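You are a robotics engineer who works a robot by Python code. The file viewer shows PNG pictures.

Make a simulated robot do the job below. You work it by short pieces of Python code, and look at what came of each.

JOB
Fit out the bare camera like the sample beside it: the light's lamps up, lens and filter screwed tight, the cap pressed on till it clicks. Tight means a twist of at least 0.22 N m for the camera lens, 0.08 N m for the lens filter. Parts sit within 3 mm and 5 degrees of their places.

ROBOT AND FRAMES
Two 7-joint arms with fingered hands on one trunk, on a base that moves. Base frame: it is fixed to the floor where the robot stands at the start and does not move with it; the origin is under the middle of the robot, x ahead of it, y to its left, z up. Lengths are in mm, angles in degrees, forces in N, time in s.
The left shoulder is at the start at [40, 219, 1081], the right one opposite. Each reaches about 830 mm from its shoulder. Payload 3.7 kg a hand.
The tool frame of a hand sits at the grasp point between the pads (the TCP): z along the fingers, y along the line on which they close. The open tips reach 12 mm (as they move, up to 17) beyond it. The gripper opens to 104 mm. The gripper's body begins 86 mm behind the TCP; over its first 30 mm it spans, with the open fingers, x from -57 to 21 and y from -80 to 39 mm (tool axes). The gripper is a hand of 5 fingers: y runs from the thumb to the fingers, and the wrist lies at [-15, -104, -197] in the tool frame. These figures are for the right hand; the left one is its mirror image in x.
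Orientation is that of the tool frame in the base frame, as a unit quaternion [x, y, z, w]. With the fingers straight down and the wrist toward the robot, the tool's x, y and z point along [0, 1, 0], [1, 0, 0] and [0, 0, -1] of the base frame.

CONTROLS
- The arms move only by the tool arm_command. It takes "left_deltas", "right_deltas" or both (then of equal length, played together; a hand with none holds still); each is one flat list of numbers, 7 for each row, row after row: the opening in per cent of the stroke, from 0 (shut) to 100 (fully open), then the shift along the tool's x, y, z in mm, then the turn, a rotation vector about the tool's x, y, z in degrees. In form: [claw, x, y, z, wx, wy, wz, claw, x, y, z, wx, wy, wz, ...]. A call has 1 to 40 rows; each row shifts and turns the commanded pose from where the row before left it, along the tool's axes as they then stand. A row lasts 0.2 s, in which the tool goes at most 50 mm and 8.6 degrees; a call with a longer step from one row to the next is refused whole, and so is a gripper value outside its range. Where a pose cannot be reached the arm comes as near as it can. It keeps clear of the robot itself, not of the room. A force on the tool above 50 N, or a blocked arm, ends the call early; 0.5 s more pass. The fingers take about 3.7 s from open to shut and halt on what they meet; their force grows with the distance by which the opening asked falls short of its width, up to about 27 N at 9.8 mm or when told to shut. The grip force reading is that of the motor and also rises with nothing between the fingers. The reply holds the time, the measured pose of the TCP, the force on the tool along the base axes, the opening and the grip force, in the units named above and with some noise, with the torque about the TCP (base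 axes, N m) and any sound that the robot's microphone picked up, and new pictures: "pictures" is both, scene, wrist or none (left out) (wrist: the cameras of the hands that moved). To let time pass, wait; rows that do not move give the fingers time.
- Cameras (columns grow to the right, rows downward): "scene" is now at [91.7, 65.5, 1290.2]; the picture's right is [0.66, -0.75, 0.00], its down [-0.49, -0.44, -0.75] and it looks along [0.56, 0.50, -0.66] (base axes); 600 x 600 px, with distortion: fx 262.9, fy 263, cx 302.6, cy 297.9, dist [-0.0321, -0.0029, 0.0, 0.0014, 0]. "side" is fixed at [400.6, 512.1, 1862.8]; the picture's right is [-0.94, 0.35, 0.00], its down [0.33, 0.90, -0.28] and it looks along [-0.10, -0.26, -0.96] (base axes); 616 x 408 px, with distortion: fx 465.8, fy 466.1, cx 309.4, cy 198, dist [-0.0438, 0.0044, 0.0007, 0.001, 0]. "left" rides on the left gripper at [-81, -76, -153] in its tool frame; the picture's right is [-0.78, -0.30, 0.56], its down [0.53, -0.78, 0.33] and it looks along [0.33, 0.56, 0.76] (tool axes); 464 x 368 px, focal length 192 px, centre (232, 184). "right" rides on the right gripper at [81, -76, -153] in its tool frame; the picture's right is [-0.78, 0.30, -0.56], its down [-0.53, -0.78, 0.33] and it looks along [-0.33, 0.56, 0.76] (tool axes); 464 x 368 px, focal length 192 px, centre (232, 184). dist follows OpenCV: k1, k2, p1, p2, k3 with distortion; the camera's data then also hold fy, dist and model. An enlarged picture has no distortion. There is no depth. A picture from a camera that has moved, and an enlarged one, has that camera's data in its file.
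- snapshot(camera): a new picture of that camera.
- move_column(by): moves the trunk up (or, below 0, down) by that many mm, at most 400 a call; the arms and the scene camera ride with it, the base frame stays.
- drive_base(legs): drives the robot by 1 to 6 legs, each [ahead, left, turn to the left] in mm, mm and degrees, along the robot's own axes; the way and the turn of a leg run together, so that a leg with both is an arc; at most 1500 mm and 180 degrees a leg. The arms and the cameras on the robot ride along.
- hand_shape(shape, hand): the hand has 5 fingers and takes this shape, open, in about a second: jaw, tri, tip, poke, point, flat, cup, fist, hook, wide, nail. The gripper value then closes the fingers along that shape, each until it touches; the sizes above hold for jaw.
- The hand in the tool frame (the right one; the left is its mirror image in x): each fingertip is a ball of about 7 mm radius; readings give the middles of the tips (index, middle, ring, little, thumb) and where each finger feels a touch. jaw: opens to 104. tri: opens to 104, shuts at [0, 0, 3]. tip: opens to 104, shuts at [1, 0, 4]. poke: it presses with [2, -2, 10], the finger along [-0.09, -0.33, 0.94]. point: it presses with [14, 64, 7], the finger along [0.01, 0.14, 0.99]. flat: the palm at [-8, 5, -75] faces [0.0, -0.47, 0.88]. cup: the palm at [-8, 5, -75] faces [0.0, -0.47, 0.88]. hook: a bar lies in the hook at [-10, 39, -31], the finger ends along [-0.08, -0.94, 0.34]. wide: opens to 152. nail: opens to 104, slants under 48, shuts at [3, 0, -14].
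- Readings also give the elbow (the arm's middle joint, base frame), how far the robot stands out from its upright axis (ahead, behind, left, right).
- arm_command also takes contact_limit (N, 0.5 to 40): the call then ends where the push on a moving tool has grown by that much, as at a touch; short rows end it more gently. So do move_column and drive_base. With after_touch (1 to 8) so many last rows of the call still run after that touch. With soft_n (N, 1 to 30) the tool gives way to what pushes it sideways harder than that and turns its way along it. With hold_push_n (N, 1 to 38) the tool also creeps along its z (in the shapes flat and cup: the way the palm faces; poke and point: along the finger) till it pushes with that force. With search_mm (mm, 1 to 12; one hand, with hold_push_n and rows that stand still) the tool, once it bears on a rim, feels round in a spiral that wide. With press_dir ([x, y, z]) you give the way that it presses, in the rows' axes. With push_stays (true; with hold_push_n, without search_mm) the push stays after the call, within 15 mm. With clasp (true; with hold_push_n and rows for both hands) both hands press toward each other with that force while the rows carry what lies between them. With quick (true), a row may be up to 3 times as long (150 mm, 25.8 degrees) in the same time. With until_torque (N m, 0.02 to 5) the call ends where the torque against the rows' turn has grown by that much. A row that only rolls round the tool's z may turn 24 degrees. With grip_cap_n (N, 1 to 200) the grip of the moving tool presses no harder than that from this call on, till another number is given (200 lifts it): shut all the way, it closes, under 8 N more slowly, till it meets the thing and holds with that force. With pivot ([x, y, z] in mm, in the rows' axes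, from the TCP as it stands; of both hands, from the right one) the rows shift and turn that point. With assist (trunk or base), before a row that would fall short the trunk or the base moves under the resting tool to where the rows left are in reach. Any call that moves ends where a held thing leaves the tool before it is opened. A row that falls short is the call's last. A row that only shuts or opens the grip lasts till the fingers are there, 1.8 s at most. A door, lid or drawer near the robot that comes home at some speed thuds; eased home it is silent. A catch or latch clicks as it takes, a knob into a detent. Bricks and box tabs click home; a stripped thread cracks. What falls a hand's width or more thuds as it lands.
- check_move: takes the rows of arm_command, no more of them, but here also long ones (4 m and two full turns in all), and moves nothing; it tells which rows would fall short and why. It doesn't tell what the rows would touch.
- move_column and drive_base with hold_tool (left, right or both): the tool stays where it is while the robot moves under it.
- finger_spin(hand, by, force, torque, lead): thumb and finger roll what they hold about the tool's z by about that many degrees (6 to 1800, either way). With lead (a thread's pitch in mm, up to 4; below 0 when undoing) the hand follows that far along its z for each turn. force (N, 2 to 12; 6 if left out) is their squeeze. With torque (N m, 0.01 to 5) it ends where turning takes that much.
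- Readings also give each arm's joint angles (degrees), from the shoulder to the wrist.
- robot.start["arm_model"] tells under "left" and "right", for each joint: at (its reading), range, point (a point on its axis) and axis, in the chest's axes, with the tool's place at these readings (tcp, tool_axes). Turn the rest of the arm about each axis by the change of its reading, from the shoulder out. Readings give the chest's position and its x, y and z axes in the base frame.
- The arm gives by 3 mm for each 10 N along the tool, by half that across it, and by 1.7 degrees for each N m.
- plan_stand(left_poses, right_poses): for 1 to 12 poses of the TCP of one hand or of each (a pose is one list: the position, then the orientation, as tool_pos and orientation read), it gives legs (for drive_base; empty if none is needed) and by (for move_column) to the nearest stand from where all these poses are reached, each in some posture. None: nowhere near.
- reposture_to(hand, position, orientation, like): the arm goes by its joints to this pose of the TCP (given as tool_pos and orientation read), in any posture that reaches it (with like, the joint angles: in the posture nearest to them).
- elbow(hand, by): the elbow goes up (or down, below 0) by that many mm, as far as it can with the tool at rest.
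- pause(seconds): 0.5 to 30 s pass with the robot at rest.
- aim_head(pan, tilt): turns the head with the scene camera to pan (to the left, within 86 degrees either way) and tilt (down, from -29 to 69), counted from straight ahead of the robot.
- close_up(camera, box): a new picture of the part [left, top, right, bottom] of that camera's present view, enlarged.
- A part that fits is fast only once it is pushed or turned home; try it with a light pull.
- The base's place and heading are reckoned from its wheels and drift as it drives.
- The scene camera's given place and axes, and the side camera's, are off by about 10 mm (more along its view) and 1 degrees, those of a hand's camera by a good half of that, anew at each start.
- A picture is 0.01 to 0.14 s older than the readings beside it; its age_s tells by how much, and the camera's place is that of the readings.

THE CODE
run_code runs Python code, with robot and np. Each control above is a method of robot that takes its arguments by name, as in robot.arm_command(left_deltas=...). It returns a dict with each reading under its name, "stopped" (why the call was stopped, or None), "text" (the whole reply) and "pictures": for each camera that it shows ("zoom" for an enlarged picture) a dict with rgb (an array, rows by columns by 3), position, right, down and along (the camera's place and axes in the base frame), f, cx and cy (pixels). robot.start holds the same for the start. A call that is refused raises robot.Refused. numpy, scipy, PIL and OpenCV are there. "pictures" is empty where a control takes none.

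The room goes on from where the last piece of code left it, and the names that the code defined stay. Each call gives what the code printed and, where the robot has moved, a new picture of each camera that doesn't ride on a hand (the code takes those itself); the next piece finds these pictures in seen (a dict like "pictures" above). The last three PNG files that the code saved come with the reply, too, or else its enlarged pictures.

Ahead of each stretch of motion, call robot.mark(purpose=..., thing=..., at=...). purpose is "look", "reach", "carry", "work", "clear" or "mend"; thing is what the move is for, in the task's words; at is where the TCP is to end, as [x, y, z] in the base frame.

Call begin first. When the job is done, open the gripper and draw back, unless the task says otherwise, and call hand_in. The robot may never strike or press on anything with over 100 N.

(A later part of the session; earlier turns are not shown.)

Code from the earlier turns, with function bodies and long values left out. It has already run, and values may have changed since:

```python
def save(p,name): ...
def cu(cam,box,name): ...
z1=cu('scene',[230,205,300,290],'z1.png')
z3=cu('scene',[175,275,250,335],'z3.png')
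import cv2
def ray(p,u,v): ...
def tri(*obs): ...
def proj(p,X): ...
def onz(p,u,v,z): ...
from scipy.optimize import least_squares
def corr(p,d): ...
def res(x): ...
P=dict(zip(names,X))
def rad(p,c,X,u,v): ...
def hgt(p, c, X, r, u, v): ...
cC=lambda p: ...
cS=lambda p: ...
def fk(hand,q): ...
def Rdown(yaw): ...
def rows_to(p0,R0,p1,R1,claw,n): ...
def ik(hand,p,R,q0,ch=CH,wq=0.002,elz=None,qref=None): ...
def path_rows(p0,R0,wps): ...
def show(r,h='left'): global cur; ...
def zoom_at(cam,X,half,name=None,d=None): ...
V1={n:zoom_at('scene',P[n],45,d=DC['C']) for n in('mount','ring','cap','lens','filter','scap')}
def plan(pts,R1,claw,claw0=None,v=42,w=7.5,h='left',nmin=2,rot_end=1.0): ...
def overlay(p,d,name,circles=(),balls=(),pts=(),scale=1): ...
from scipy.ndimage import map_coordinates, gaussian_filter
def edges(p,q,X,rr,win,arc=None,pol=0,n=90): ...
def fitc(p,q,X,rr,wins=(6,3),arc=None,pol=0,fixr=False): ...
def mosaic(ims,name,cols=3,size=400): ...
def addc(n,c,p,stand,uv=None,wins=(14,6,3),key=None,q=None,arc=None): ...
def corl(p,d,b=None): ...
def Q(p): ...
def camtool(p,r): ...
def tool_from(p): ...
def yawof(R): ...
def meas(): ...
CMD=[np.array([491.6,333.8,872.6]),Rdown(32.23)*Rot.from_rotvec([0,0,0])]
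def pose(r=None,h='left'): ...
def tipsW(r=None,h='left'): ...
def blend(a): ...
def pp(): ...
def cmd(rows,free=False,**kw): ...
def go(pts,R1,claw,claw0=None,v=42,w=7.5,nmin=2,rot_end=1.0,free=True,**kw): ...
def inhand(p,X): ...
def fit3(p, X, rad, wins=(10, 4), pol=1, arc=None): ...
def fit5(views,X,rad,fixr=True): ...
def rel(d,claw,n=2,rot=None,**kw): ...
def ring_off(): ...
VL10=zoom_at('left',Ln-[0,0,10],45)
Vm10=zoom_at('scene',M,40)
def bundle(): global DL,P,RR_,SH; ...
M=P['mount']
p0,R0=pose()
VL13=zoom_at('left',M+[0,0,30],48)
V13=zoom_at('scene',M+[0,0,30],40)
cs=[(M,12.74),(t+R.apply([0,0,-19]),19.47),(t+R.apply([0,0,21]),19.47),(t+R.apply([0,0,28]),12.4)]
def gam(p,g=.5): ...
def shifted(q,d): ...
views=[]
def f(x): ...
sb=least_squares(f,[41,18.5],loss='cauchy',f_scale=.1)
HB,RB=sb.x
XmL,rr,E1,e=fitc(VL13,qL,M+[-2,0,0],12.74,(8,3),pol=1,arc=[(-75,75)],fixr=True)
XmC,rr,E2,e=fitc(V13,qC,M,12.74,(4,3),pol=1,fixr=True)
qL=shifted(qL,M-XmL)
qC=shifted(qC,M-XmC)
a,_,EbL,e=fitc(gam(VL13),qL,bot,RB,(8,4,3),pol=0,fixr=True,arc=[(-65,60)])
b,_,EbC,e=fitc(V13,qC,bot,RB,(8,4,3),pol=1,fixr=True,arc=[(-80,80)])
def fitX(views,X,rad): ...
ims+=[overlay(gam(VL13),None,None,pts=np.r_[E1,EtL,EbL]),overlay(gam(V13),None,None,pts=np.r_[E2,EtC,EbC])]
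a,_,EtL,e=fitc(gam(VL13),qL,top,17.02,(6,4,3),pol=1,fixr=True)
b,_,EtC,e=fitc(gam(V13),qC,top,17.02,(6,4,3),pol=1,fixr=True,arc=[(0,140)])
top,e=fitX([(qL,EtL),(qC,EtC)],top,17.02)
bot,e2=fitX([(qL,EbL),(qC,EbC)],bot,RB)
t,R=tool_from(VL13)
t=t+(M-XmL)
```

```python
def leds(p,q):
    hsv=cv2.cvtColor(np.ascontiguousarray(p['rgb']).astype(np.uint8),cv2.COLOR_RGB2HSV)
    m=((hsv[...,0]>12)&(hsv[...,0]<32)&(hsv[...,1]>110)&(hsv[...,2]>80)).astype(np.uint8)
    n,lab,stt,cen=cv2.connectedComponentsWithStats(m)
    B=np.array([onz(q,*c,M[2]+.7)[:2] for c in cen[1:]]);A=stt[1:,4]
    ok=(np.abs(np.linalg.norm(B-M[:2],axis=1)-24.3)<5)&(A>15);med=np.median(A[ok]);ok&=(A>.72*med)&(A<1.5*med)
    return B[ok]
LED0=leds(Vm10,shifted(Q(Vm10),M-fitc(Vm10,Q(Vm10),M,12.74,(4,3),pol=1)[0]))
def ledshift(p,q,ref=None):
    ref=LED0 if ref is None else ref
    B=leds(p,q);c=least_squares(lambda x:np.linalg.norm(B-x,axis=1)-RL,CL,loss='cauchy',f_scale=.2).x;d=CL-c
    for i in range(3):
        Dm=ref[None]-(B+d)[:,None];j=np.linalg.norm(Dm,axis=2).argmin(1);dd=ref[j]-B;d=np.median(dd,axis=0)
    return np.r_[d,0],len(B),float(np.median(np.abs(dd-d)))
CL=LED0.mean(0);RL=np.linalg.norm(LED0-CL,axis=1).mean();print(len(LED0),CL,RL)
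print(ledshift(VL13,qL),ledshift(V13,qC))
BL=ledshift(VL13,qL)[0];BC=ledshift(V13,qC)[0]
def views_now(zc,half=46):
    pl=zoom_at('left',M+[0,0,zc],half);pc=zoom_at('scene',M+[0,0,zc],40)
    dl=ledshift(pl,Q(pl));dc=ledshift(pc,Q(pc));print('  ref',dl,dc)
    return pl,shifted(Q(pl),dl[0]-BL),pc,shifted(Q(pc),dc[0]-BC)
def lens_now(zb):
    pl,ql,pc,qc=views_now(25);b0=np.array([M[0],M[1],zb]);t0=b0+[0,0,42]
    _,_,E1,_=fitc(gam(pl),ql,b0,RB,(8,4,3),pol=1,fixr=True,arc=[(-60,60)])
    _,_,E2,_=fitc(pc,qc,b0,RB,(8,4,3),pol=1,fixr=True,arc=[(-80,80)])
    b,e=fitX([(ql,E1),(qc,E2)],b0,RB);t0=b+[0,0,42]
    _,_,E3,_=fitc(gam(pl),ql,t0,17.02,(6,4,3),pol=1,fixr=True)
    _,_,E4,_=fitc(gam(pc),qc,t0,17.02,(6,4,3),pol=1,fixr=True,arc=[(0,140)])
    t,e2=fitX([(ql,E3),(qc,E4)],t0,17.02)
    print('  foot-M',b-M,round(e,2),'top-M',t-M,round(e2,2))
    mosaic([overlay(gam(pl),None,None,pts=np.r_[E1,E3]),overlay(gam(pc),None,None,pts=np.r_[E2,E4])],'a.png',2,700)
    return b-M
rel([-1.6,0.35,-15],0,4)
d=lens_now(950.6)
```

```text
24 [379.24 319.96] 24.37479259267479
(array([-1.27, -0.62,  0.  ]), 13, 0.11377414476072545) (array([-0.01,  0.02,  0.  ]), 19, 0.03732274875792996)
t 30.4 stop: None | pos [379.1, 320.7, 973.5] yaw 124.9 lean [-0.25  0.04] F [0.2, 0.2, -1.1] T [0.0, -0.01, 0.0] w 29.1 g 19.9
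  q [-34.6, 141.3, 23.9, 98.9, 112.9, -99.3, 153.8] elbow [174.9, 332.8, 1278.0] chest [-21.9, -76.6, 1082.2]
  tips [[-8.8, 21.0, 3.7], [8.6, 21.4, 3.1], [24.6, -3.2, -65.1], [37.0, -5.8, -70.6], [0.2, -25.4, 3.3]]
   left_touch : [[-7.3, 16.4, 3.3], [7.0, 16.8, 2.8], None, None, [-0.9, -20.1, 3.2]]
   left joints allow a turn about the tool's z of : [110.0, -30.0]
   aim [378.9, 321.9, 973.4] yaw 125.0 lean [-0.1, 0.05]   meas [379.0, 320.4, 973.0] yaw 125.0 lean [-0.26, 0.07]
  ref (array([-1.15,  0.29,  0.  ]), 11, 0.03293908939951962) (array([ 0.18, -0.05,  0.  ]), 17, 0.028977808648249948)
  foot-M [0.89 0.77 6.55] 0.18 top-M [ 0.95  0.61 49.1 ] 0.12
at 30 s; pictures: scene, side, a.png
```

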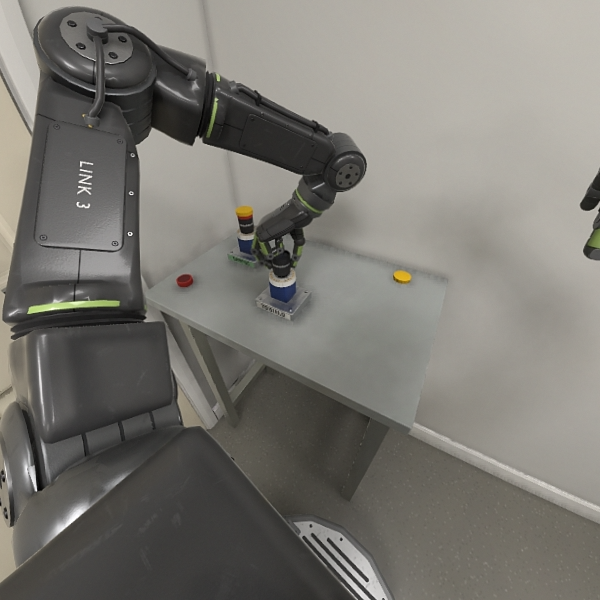

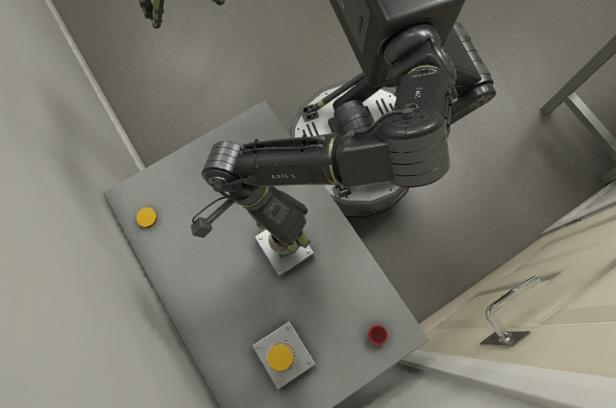

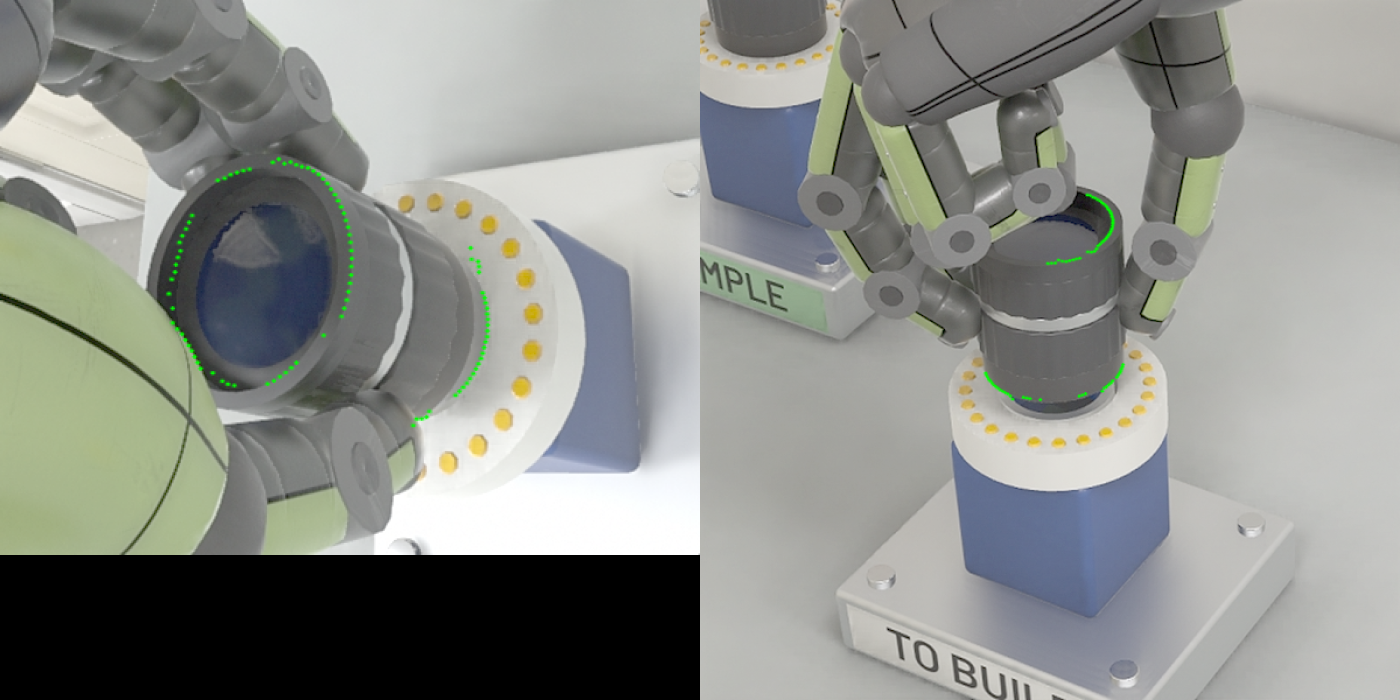

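```python
botT=R.inv().apply(bot-t)
def lens_now():
    pl,ql,pc,qc=views_now(25);t,R=tool_from(pl);t=t+ql['position']-Q(pl)['position']
    b0=t+R.apply(botT);print('  foot-M by seat in hand',b0-M)
    _,_,E1,_=fitc(gam(pl),ql,b0,RB,(3,2.5),pol=1,fixr=True,arc=[(-45,60)])
    _,_,E2,_=fitc(gam(pc),qc,b0,RB,(4,3),pol=1,fixr=True,arc=[(-88,-50),(50,88)])
    b,e=fitX([(ql,E1),(qc,E2)],b0,RB)
    print('  foot-M',b-M,round(e,2))
    mosaic([overlay(gam(pl),None,None,pts=E1),overlay(gam(pc),None,None,pts=E2)],'a.png',2,700)
    return b-M,b0-M
d=lens_now()
```

```text
ref (array([-1.14,  0.31,  0.  ]), 11, 0.04211685416896671) (array([ 0.18, -0.05,  0.  ]), 17, 0.029330259074242804)
  foot-M by seat in hand [-2.09 -0.66  5.73]
  foot-M [-1.96 -0.85  6.26] 0.07
at 30 s; pictures: a.png
```

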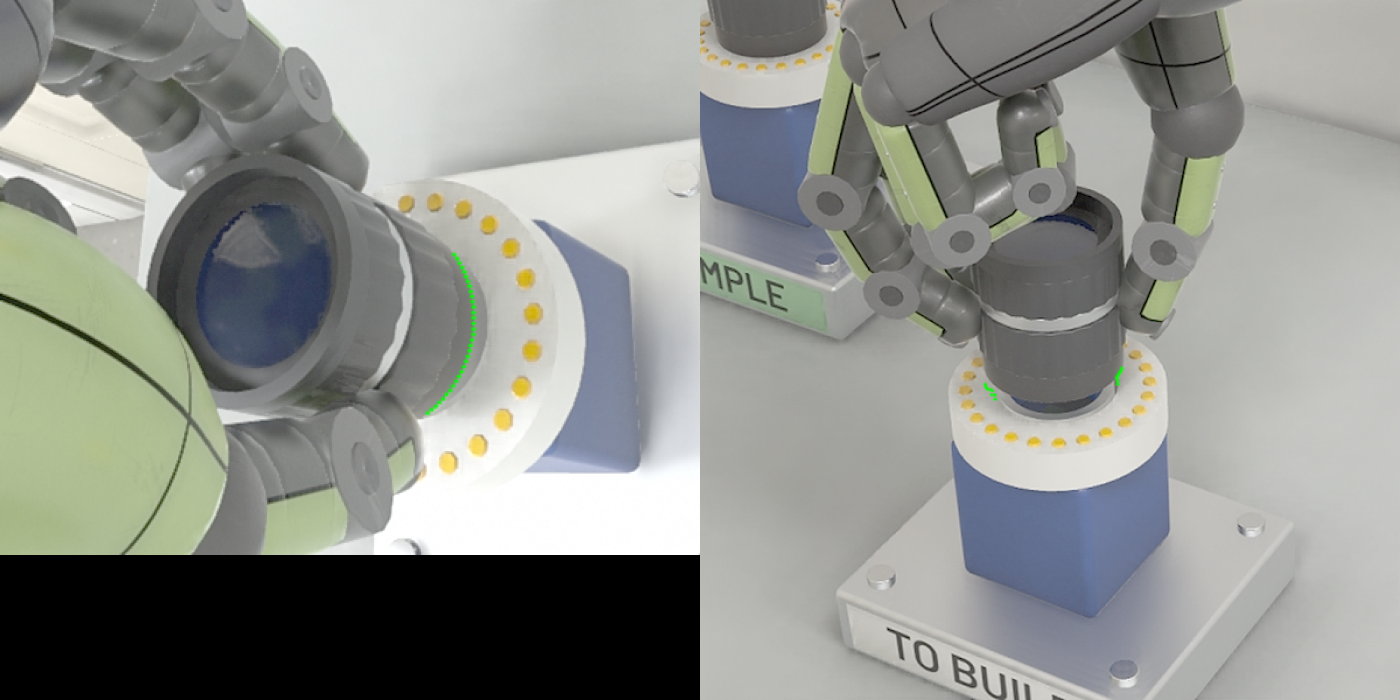

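```python
def escore(p,q,X,rad,arc,pol=1,dl=.35):
    img=gaussian_filter(p['rgb'].astype(float),(.8,.8,0));a0=np.arctan2(q['position'][1]-X[1],q['position'][0]-X[0])
    a=np.concatenate([a0+np.radians(np.arange(s,e,3.)) for s,e in arc]);U=np.c_[np.cos(a),np.sin(a),0*a]
    A=proj(q,X+(rad+dl)*U);B=proj(q,X+(rad-dl)*U)
    d=np.stack([map_coordinates(img[...,k],A.T[::-1],order=1)-map_coordinates(img[...,k],B.T[::-1],order=1) for k in range(3)],1)
    return np.linalg.norm(d,axis=1).mean() if pol==0 else pol*d.mean()
def lens_now():
    pl,ql,pc,qc=views_now(25);t,R=tool_from(pl);t=t+ql['position']-Q(pl)['position']
    b0=t+R.apply(botT)
    b0,_,E1,_=fitc(gam(pl),ql,b0,RB,(3,2.5),pol=1,fixr=True,arc=[(-45,60)])
    u=(ql['position']-M);u/=u[2];ss=np.arange(-4,4.1,.25);arc=[(-88,-40),(40,88)]
    s=ss[np.argmax([escore(pc,qc,b0+s*u,RB,arc) for s in ss])];ql=shifted(ql,s*u);b0=b0+s*u
    _,_,E2,_=fitc(gam(pc),qc,b0,RB,(4,3),pol=1,fixr=True,arc=arc)
    b,e=fitX([(ql,E1),(qc,E2)],b0,RB)
    print('  foot-M',b-M,round(e,2),s)
    mosaic([overlay(gam(pl),None,None,pts=E1),overlay(gam(pc),None,None,pts=E2)],'a.png',2,700)
    return b-M
d=lens_now()
```

```text
ref (array([-1.15,  0.29,  0.  ]), 11, 0.03542478314125219) (array([ 0.18, -0.05,  0.  ]), 17, 0.029887166889153605)
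  foot-M [-0.7  -0.88  8.36] 0.07 2.5
at 30 s; pictures: a.png
```

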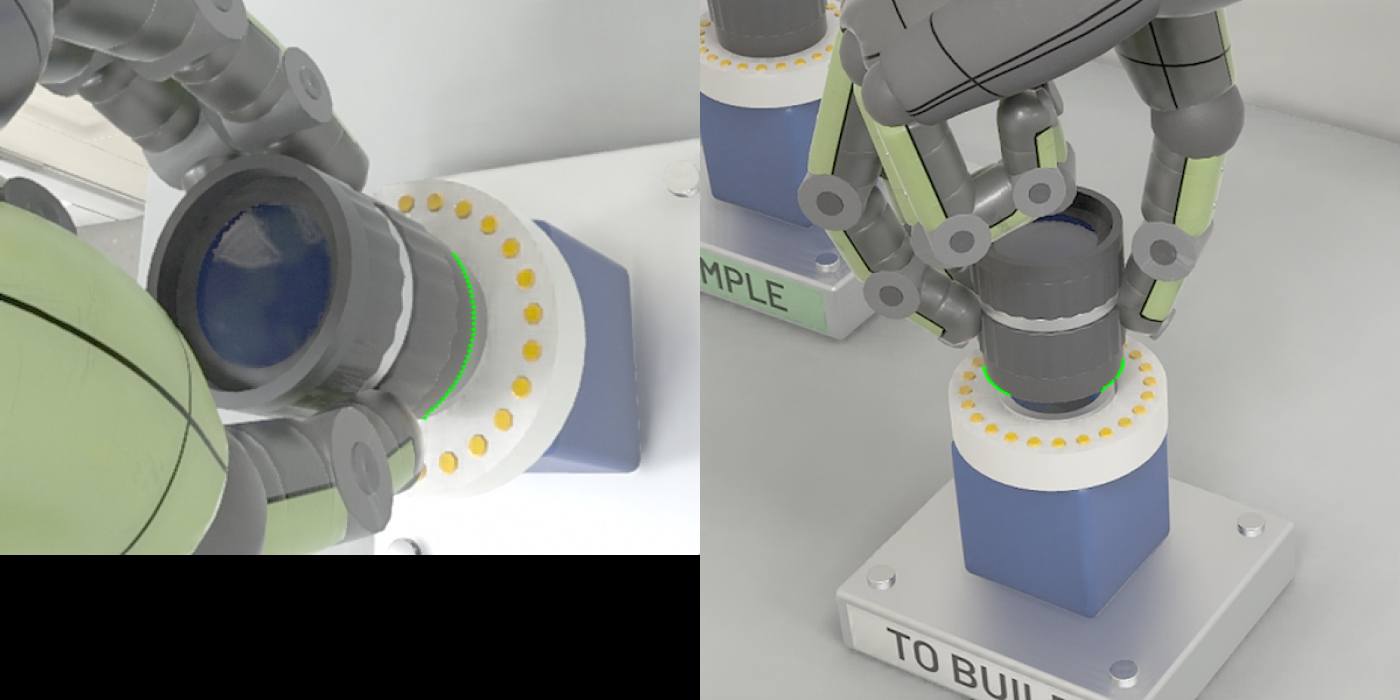

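```python
Ri=CMD[1].inv()
cmd([[0,*Ri.apply([0.6,0.75,-1.5]),0,0,0]]+[[0,0,0,1.0,0,0,0]]*7,contact_limit=3)
d=lens_now()
```

```text
t 32.5 stop: stopped in row 8 (left hand): the force on the tool changed by as much as was asked; the commanded pose now lies on the row's line, as far along as the tool got | pos [378.5, 321.1, 967.7] yaw 124.9 lean [-0.14  0.07] F [-1.1, -1.2, -0.9] T [-0.07, -0.01, 0.0] w 29.2 g 20.1
  q [-35.3, 141.2, 23.7, 98.8, 112.6, -98.6, 153.9] elbow [176.9, 333.5, 1277.3] chest [-22.2, -76.9, 1082.2]
  tips [[-8.8, 21.0, 3.7], [8.6, 21.4, 3.1], [24.6, -3.2, -65.1], [37.0, -5.8, -70.6], [0.2, -25.4, 3.3]]
   left_touch : [[-6.6, 16.5, 3.2], [6.5, 17.0, 3.5], None, None, [-0.9, -20.2, 3.3]]
   left joints allow a turn about the tool's z of : [310.0, -30.0]
   stopped in row 8 (left hand) : the force on the tool changed by as much as was asked; the commanded pose now lies on the row's line, as far along as the tool got
   aim [379.4, 321.7, 967.5] yaw 124.9 lean [-0.1, 0.04]   meas [379.2, 321.5, 967.2] yaw 124.9 lean [-0.1, 0.04]
  ref (array([-1.46, -0.51,  0.  ]), 11, 0.0392936700627331) (array([0.22, 0.01, 0.  ]), 16, 0.02681376887528586)
  foot-M [0.25 0.23 2.57] 0.06 2.75
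at 32 s; pictures: scene, side, a.png
```

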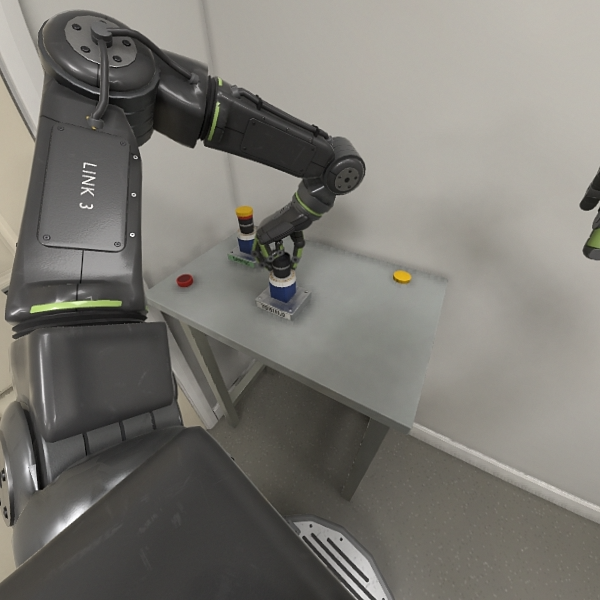

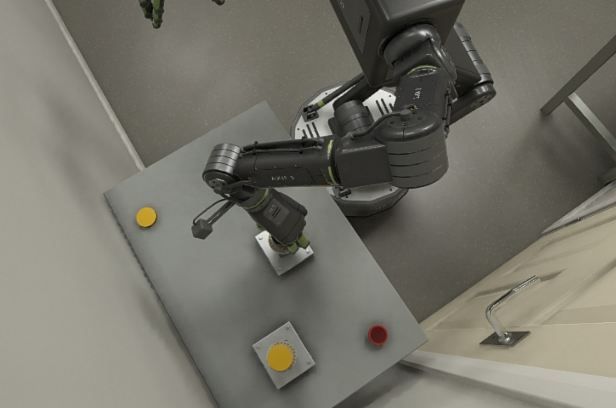

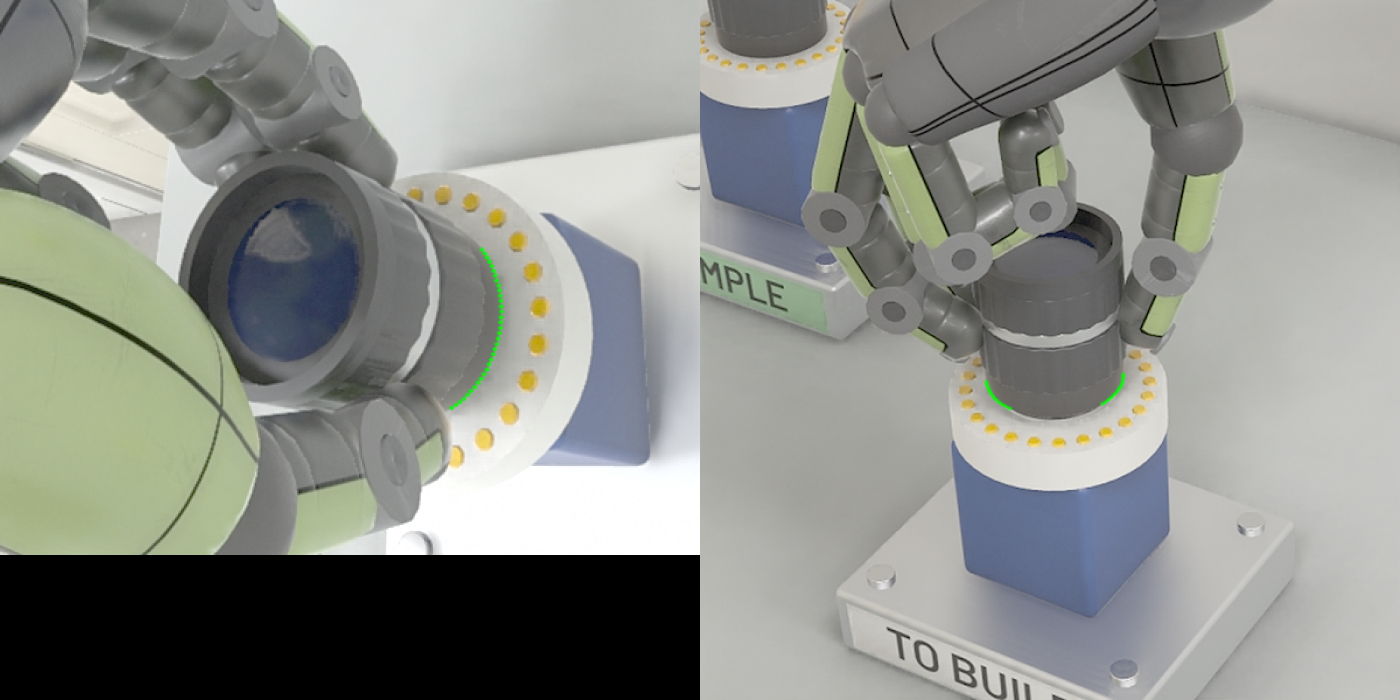

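```python
robot.mark(purpose='work',thing='camera lens',at=[379.5,321.6,965])
r=cmd([[0,0,0,0,0,0,5]]+[[0,0,0,0,0,0,9]]*13,hold_push_n=4,until_torque=0.15)
def stack_now(z0,rad,arc,pol=1,name='a.png',rng=4):
    pc=zoom_at('scene',M+[0,0,30],40);dc=ledshift(pc,Q(pc));qc=shifted(Q(pc),dc[0]-BC)
    zs=np.arange(z0-rng,z0+rng,.1);z=zs[np.argmax([escore(pc,qc,M+[0,0,z],rad,arc,pol) for z in zs])]
    X,_,E,e=fitc(pc,qc,M+[0,0,z],rad,(4,3),pol=pol,fixr=True,arc=arc)
    print('  height',round(z,2),'fit',X-M,round(e,2),'ref',dc)
    pl=zoom_at('left',M+[0,0,30],48)
    mosaic([overlay(gam(pl,.7),None,None),overlay(gam(pc,.7),None,None,pts=E)],name,2,700)
    return pl,pc
_=stack_now(2,RB,[(-80,80)])
```

```text
t 35.7 stop: None | pos [379.4, 321.9, 967.2] yaw 2.7 lean [0.32 0.33] F [1.5, 0.8, 2.9] T [0.01, 0.0, 0.02] w 29.1 g 20.5
  q [26.1, 100.3, -14.8, 122.5, 82.6, -63.7, 36.2] elbow [10.7, 453.7, 1137.1] chest [-24.3, -74.7, 1081.2]
  tips [[-8.8, 21.0, 3.7], [8.7, 21.9, 3.8], [24.6, -3.2, -65.1], [37.0, -5.8, -70.6], [0.2, -25.4, 3.3]]
   left_touch : [[-6.7, 17.0, 4.7], [7.1, 18.2, 4.1], None, None, [0.7, -19.7, 2.6]]
   left joints allow a turn about the tool's z of : [190.0, -150.0]
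   aim [379.6, 321.4, 966.9] yaw 2.6 lean [0.31, 0.33]   meas [379.8, 321.6, 967.8] yaw 2.6 lean [0.31, 0.33]
  height 2.4 fit [ 0.11 -0.01  2.4 ] 0.16 ref (array([ 0.24, -0.17,  0.  ]), 15, 0.03849491138311123)
at 36 s; pictures: scene, side, a.png
```

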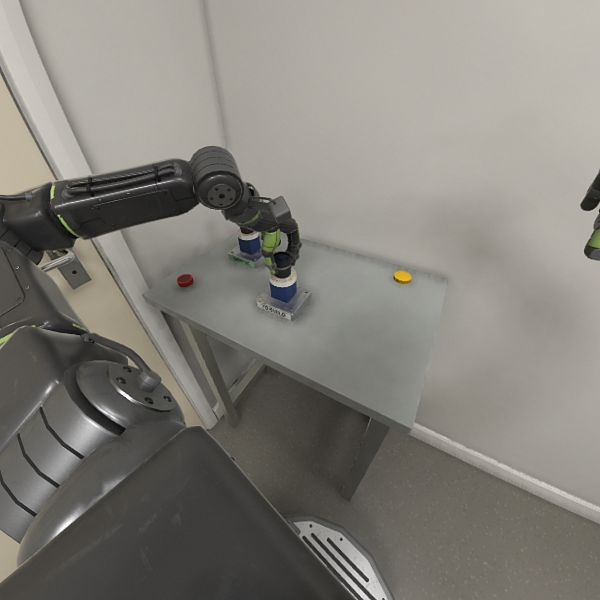

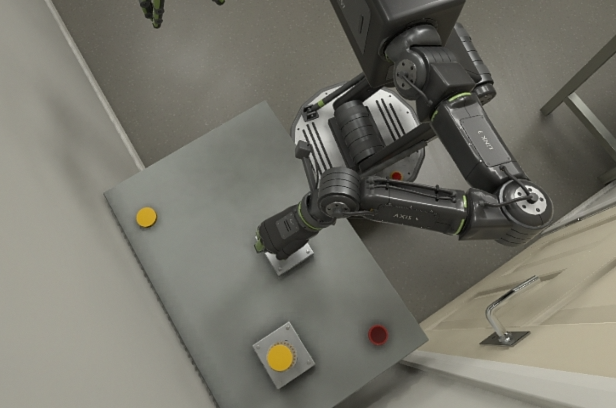

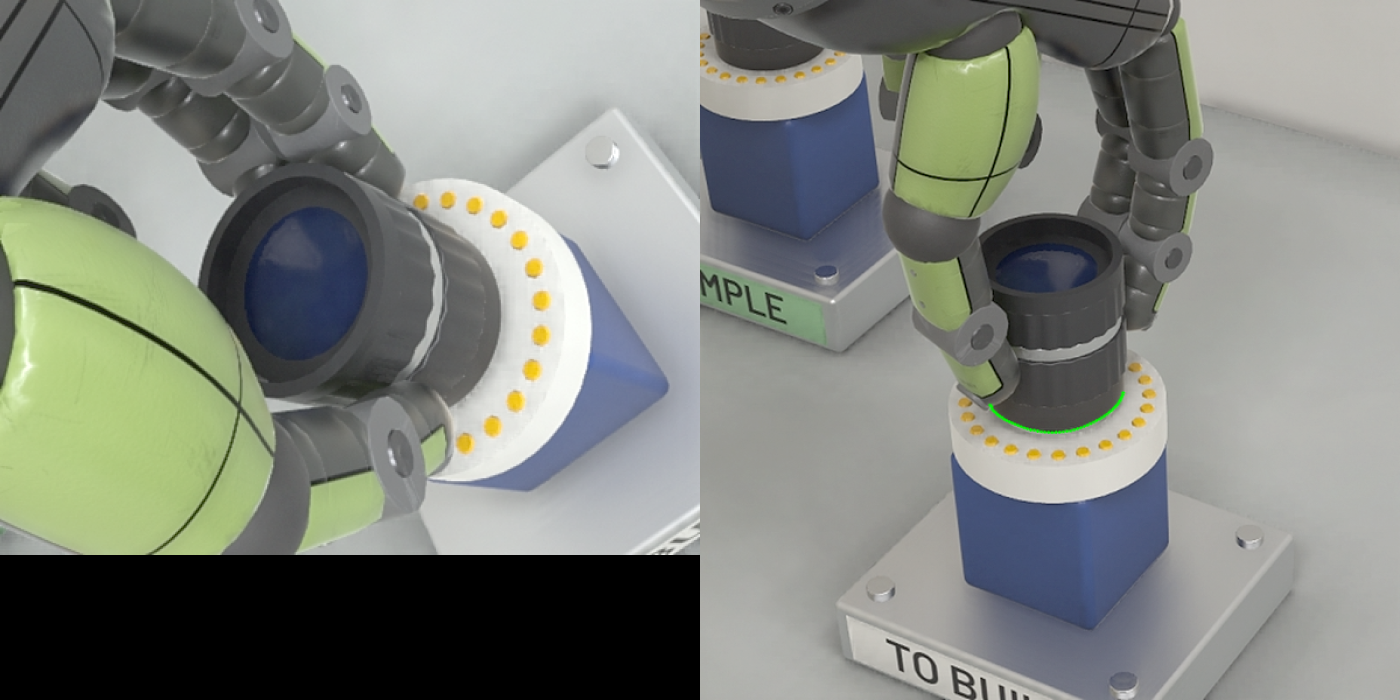

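```python
r=cmd([[0,0,0,0,0,0,10]]*9,hold_push_n=4,until_torque=0.15)
if not r['stopped'] and r['left_elbow'][2]>985 and np.linalg.norm(r['left_contact_force'][:2])<8:
    r=cmd([[0,0,0,0,0,0,10]]*8,hold_push_n=4,until_torque=0.15)
_=stack_now(2,RB,[(-80,80)])
```

```text
t 37.9 stop: None | pos [379.9, 320.4, 967.6] yaw -87.0 lean [0.34 0.12] F [-3.1, 0.7, 4.7] T [-0.01, 0.02, 0.02] w 29.0 g 18.9
  q [53.6, 66.2, -21.6, 85.8, 109.9, -110.3, -63.9] elbow [135.5, 426.3, 1017.8] chest [-24.0, -75.1, 1081.2]
  tips [[-8.8, 21.0, 3.7], [8.9, 21.3, 3.7], [24.6, -3.2, -65.1], [37.0, -5.8, -70.6], [0.2, -25.4, 3.3]]
   left_touch : [[-7.4, 17.0, 3.9], [6.2, 16.7, 3.7], None, None, [0.4, -19.9, 3.0]]
   left joints allow a turn about the tool's z of : [100.0, -240.0]
   aim [380.2, 321.1, 965.8] yaw -87.0 lean [0.3, 0.14]   meas [379.7, 321.2, 967.2] yaw -87.0 lean [0.3, 0.14]
t 39.9 stop: None | pos [379.6, 321.1, 968.0] yaw -167.1 lean [-0.14 -0.18] F [-2.1, 1.3, 2.6] T [0.02, 0.04, 0.06] w 29.0 g 20.4
  q [125.0, 51.2, -132.4, 74.0, 131.5, -116.4, -150.5] elbow [199.2, 379.5, 1190.6] chest [-23.0, -76.5, 1082.1]
  tips [[-8.8, 21.0, 3.7], [8.9, 21.3, 3.7], [24.6, -3.2, -65.1], [37.0, -5.8, -70.6], [0.2, -25.4, 3.3]]
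   left_touch : [[-6.8, 17.0, 3.8], [6.7, 17.2, 4.4], None, None, [-0.4, -20.5, 2.8]]
   left joints allow a turn about the tool's z of : [20.0, -310.0]
   aim [379.9, 321.2, 966.8] yaw -167.0 lean [-0.18, -0.15]   meas [379.6, 321.4, 967.6] yaw -167.0 lean [-0.18, -0.15]
  height 2.3 fit [ 0.02 -0.12  2.3 ] 0.09 ref (array([ 0.07, -0.12,  0.  ]), 14, 0.02603757675360896)
at 40 s; pictures: scene, side, a.png
```

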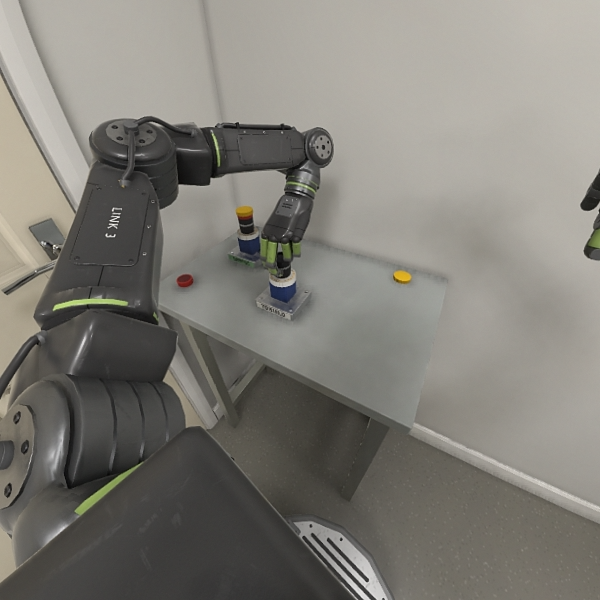

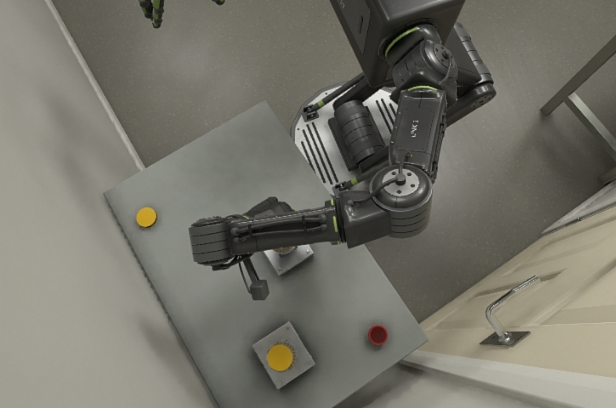

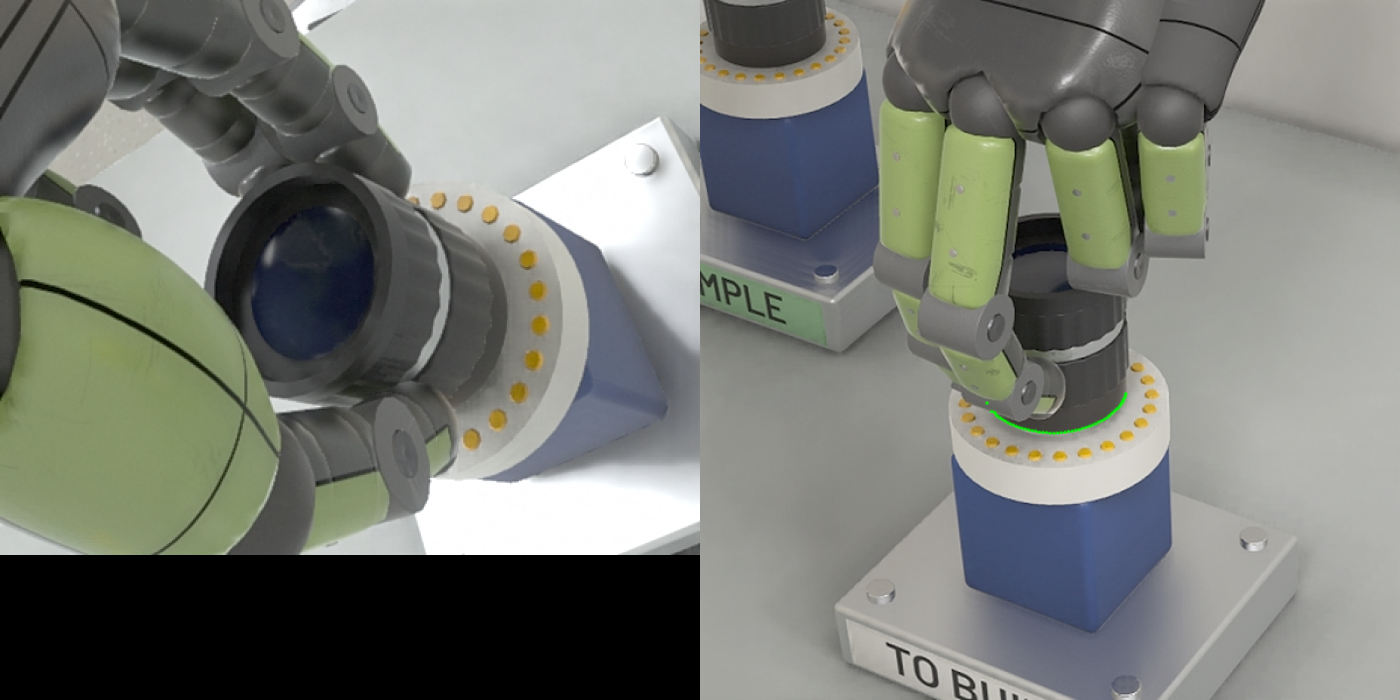

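```python
z1['cam']='scene'
Ps=zoom_at('scene',P['scap']-[0,0,35],40)
S_=P['scap'].copy();S_[2]=M[2]
for p in(Ps,z1):
    q=Q(p)
    M_=M;M=S_;B=leds(p,q);M=M_
    c=least_squares(lambda x:np.linalg.norm(B-x,axis=1)-RL,S_[:2],loss='cauchy',f_scale=.2).x;print('sample LED centre',c-S_[:2],len(B),'mine',CL-M[:2])
    for nm,z0,rad,pol in(('ring foot',-12,29,-1),('lens foot',1,RB,1),('filter foot',42,20,0),('cap foot',52,22,0)):
        zs=np.arange(z0-4,z0+4,.1);print(nm,round(zs[np.argmax([escore(p,q,S_+[0,0,z],rad,[(-60,60)],pol) for z in zs])],2))
p=zoom_at('scene',M+[0,0,10],40);zs=np.arange(-16,-8,.1);print('my ring foot',zs[np.argmax([escore(p,Q(p),M+[0,0,z],29,[(-50,50)],-1) for z in zs])])
save(gam(Ps,.7),'a.png')
```

```text
sample LED centre [-0.89 -1.07] 17 mine [-0.81 -1.49]
ring foot -12.2
lens foot 0.0
filter foot 42.4
cap foot 51.1
sample LED centre [-0.51 -0.96] 16 mine [-0.81 -1.49]
ring foot -12.1
lens foot 0.0
filter foot 42.5
cap foot 51.1
my ring foot -12.800000000000011
at 40 s; pictures: a.png
```

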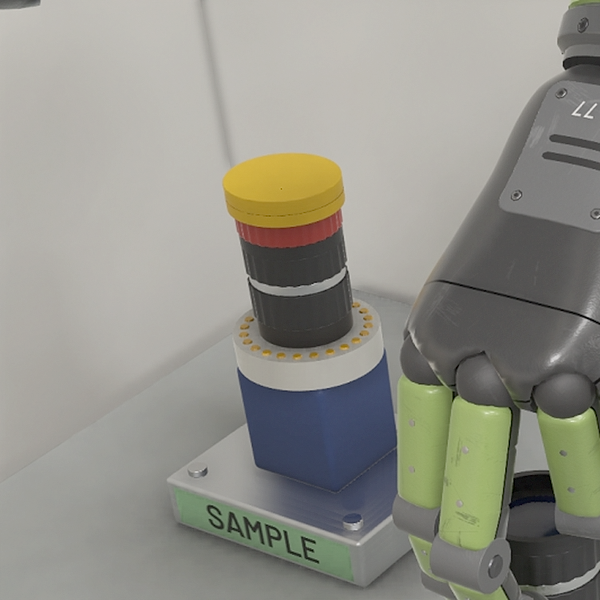

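```python
def turn_rows(total,step,claw):
    n=int(np.ceil(abs(total)/step+1));w=np.ones(n);w[0]=w[-1]=.5;w*=total/w.sum()
    return [[claw,0,0,0,0,0,a] for a in w]
def rewind(to_yaw,total,op=54,cap=20,dz=-0.5):
    rows=[[op,0,0,dz,0,0,0],[op,0,0,0,0,0,0]]+turn_rows(-total,20,op)
    c=robot.check_move(left_deltas=[float(x) for x in np.ravel(rows)])['text'];assert 'every row is in reach' in c,c
    return cmd(rows,free=True)
r=rewind(125,292)
_=stack_now(2,RB,[(-80,80)])
```

```text
t 44.8 stop: None | pos [379.9, 322.8, 965.4] yaw 125.0 lean [-0.03  0.11] F [-0.2, -0.4, -0.7] T [0.02, 0.01, 0.01] w 56.5 g 0.0
  q [130.5, 52.2, -130.6, 99.0, 100.0, -115.5, 159.7] elbow [179.1, 386.0, 1206.7] chest [-22.6, -76.1, 1082.3]
  tips [[-8.3, 35.1, 3.7], [7.8, 35.5, 3.9], [24.7, -8.1, -55.9], [36.0, -8.2, -62.0], [-0.3, -36.0, 2.8]]
   left joints allow a turn about the tool's z of : [310.0, -20.0]
   aim [379.9, 321.2, 967.3] yaw 125.0 lean [-0.18, -0.15]   meas [380.3, 322.6, 965.5] yaw 125.1 lean [-0.02, 0.08]
  height 2.2 fit [0.06 0.02 2.2 ] 0.06 ref (array([ 0.23, -0.25,  0.  ]), 15, 0.03118122856625405)
at 45 s; pictures: scene, side, a.png
```

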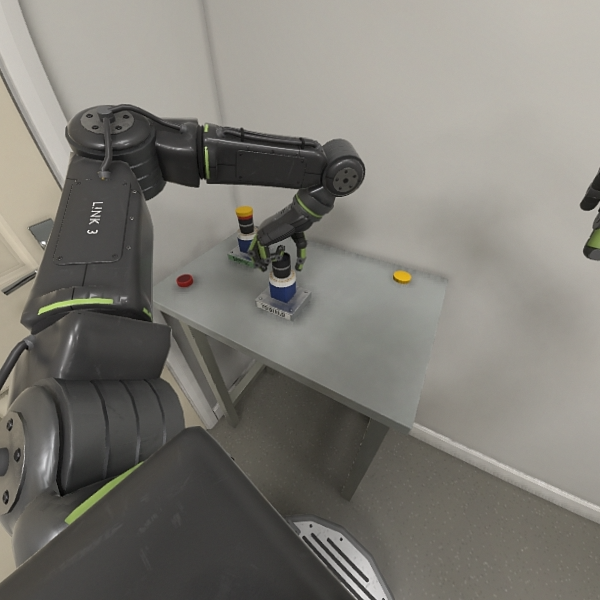

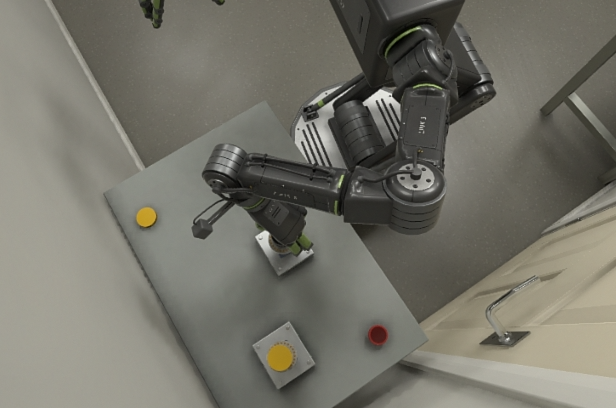

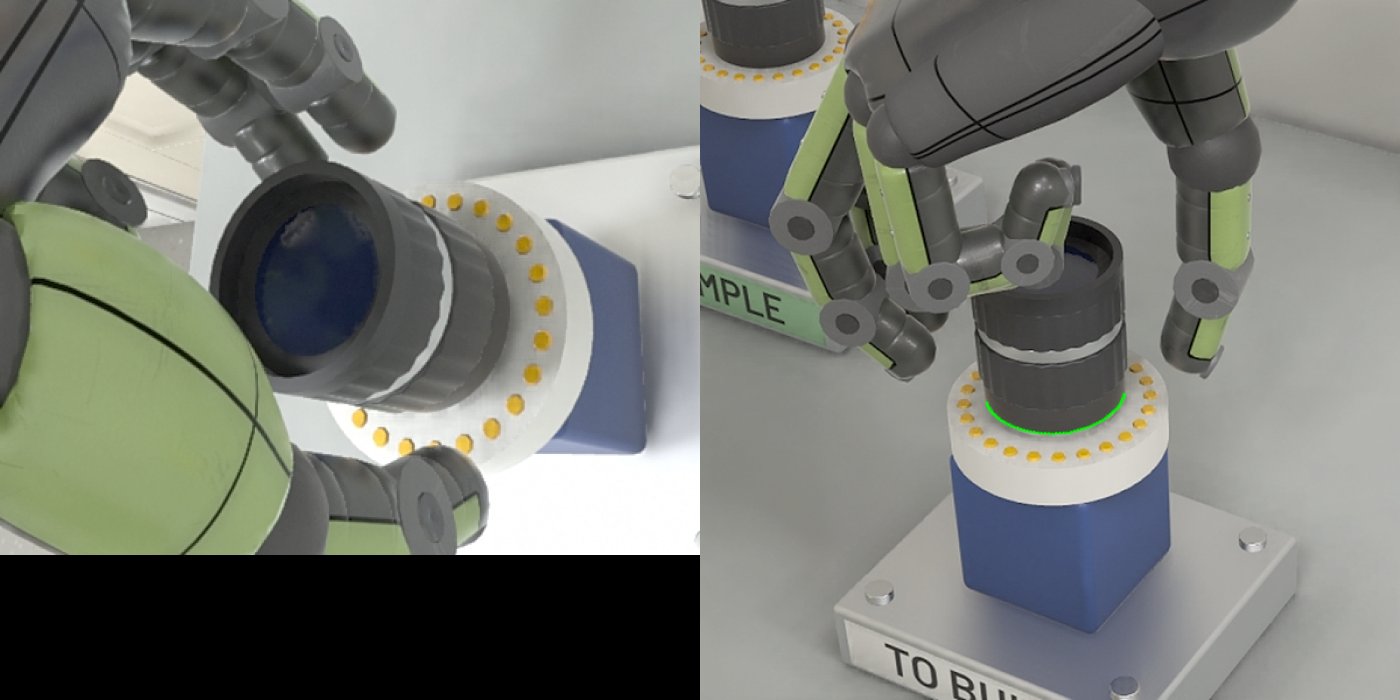

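```python
cmd([[0,*CMD[1].inv().apply([-0.5,-1.0,0.5]),0,0,0],[0,0,0,0,0,0,0]],grip_cap_n=20)
rows=turn_rows(292,11,0)
c=robot.check_move(left_deltas=[float(x) for x in np.ravel(rows)])['text'];assert 'every row is in reach' in c,c
r=cmd(rows,hold_push_n=5,until_torque=0.15)
_=stack_now(1,RB,[(-80,80)])
```

```text
t 45.7 stop: None | pos [378.5, 320.6, 966.9] yaw 124.9 lean [-0.03  0.11] F [-1.5, 1.6, 0.5] T [0.0, 0.0, -0.05] w 36.2 g 0.1
  q [130.4, 52.1, -130.4, 99.2, 100.1, -115.6, 159.8] elbow [180.5, 380.5, 1206.2] chest [-22.8, -76.2, 1082.3]
  tips [[-8.8, 24.1, 4.3], [8.7, 24.4, 4.1], [24.7, -8.1, -55.9], [36.0, -8.2, -62.0], [0.0, -27.1, 3.5]]
   left_touch : [[-6.8, 19.3, 4.0], [7.0, 17.2, 4.2], None, None, None]
   left joints allow a turn about the tool's z of : [310.0, -20.0]
   aim [379.6, 320.7, 967.1] yaw 125.0 lean [-0.13, -0.07]   meas [379.4, 320.7, 966.3] yaw 125.0 lean [0.0, 0.13]
t 51.7 stop: None | pos [379.6, 319.3, 964.6] yaw -167.1 lean [-0.11  0.23] F [0.7, 2.7, 6.5] T [-0.04, 0.07, 0.03] w 31.2 g 20.2
  q [123.6, 51.9, -130.2, 74.5, 130.5, -116.5, -149.2] elbow [194.3, 380.8, 1186.2] chest [-22.8, -76.4, 1082.3]
  tips [[-9.0, 21.8, 2.4], [9.4, 21.5, 3.3], [24.8, -4.4, -65.5], [37.1, -5.8, -69.2], [0.2, -24.4, 2.5]]
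   left_touch : [[-7.1, 17.8, 2.7], [7.9, 17.3, 3.7], None, None, [-0.8, -20.9, 2.3]]
   left joints allow a turn about the tool's z of : [20.0, -310.0]
   aim [379.5, 319.5, 963.2] yaw -167.0 lean [-0.05, 0.19]   meas [379.6, 319.9, 965.1] yaw -167.0 lean [-0.05, 0.19]
  height 1.7 fit [ 0.06 -0.14  1.7 ] 0.05 ref (array([ 0.04, -0.18,  0.  ]), 14, 0.025996558520304802)
at 52 s; pictures: scene, side, a.png
```

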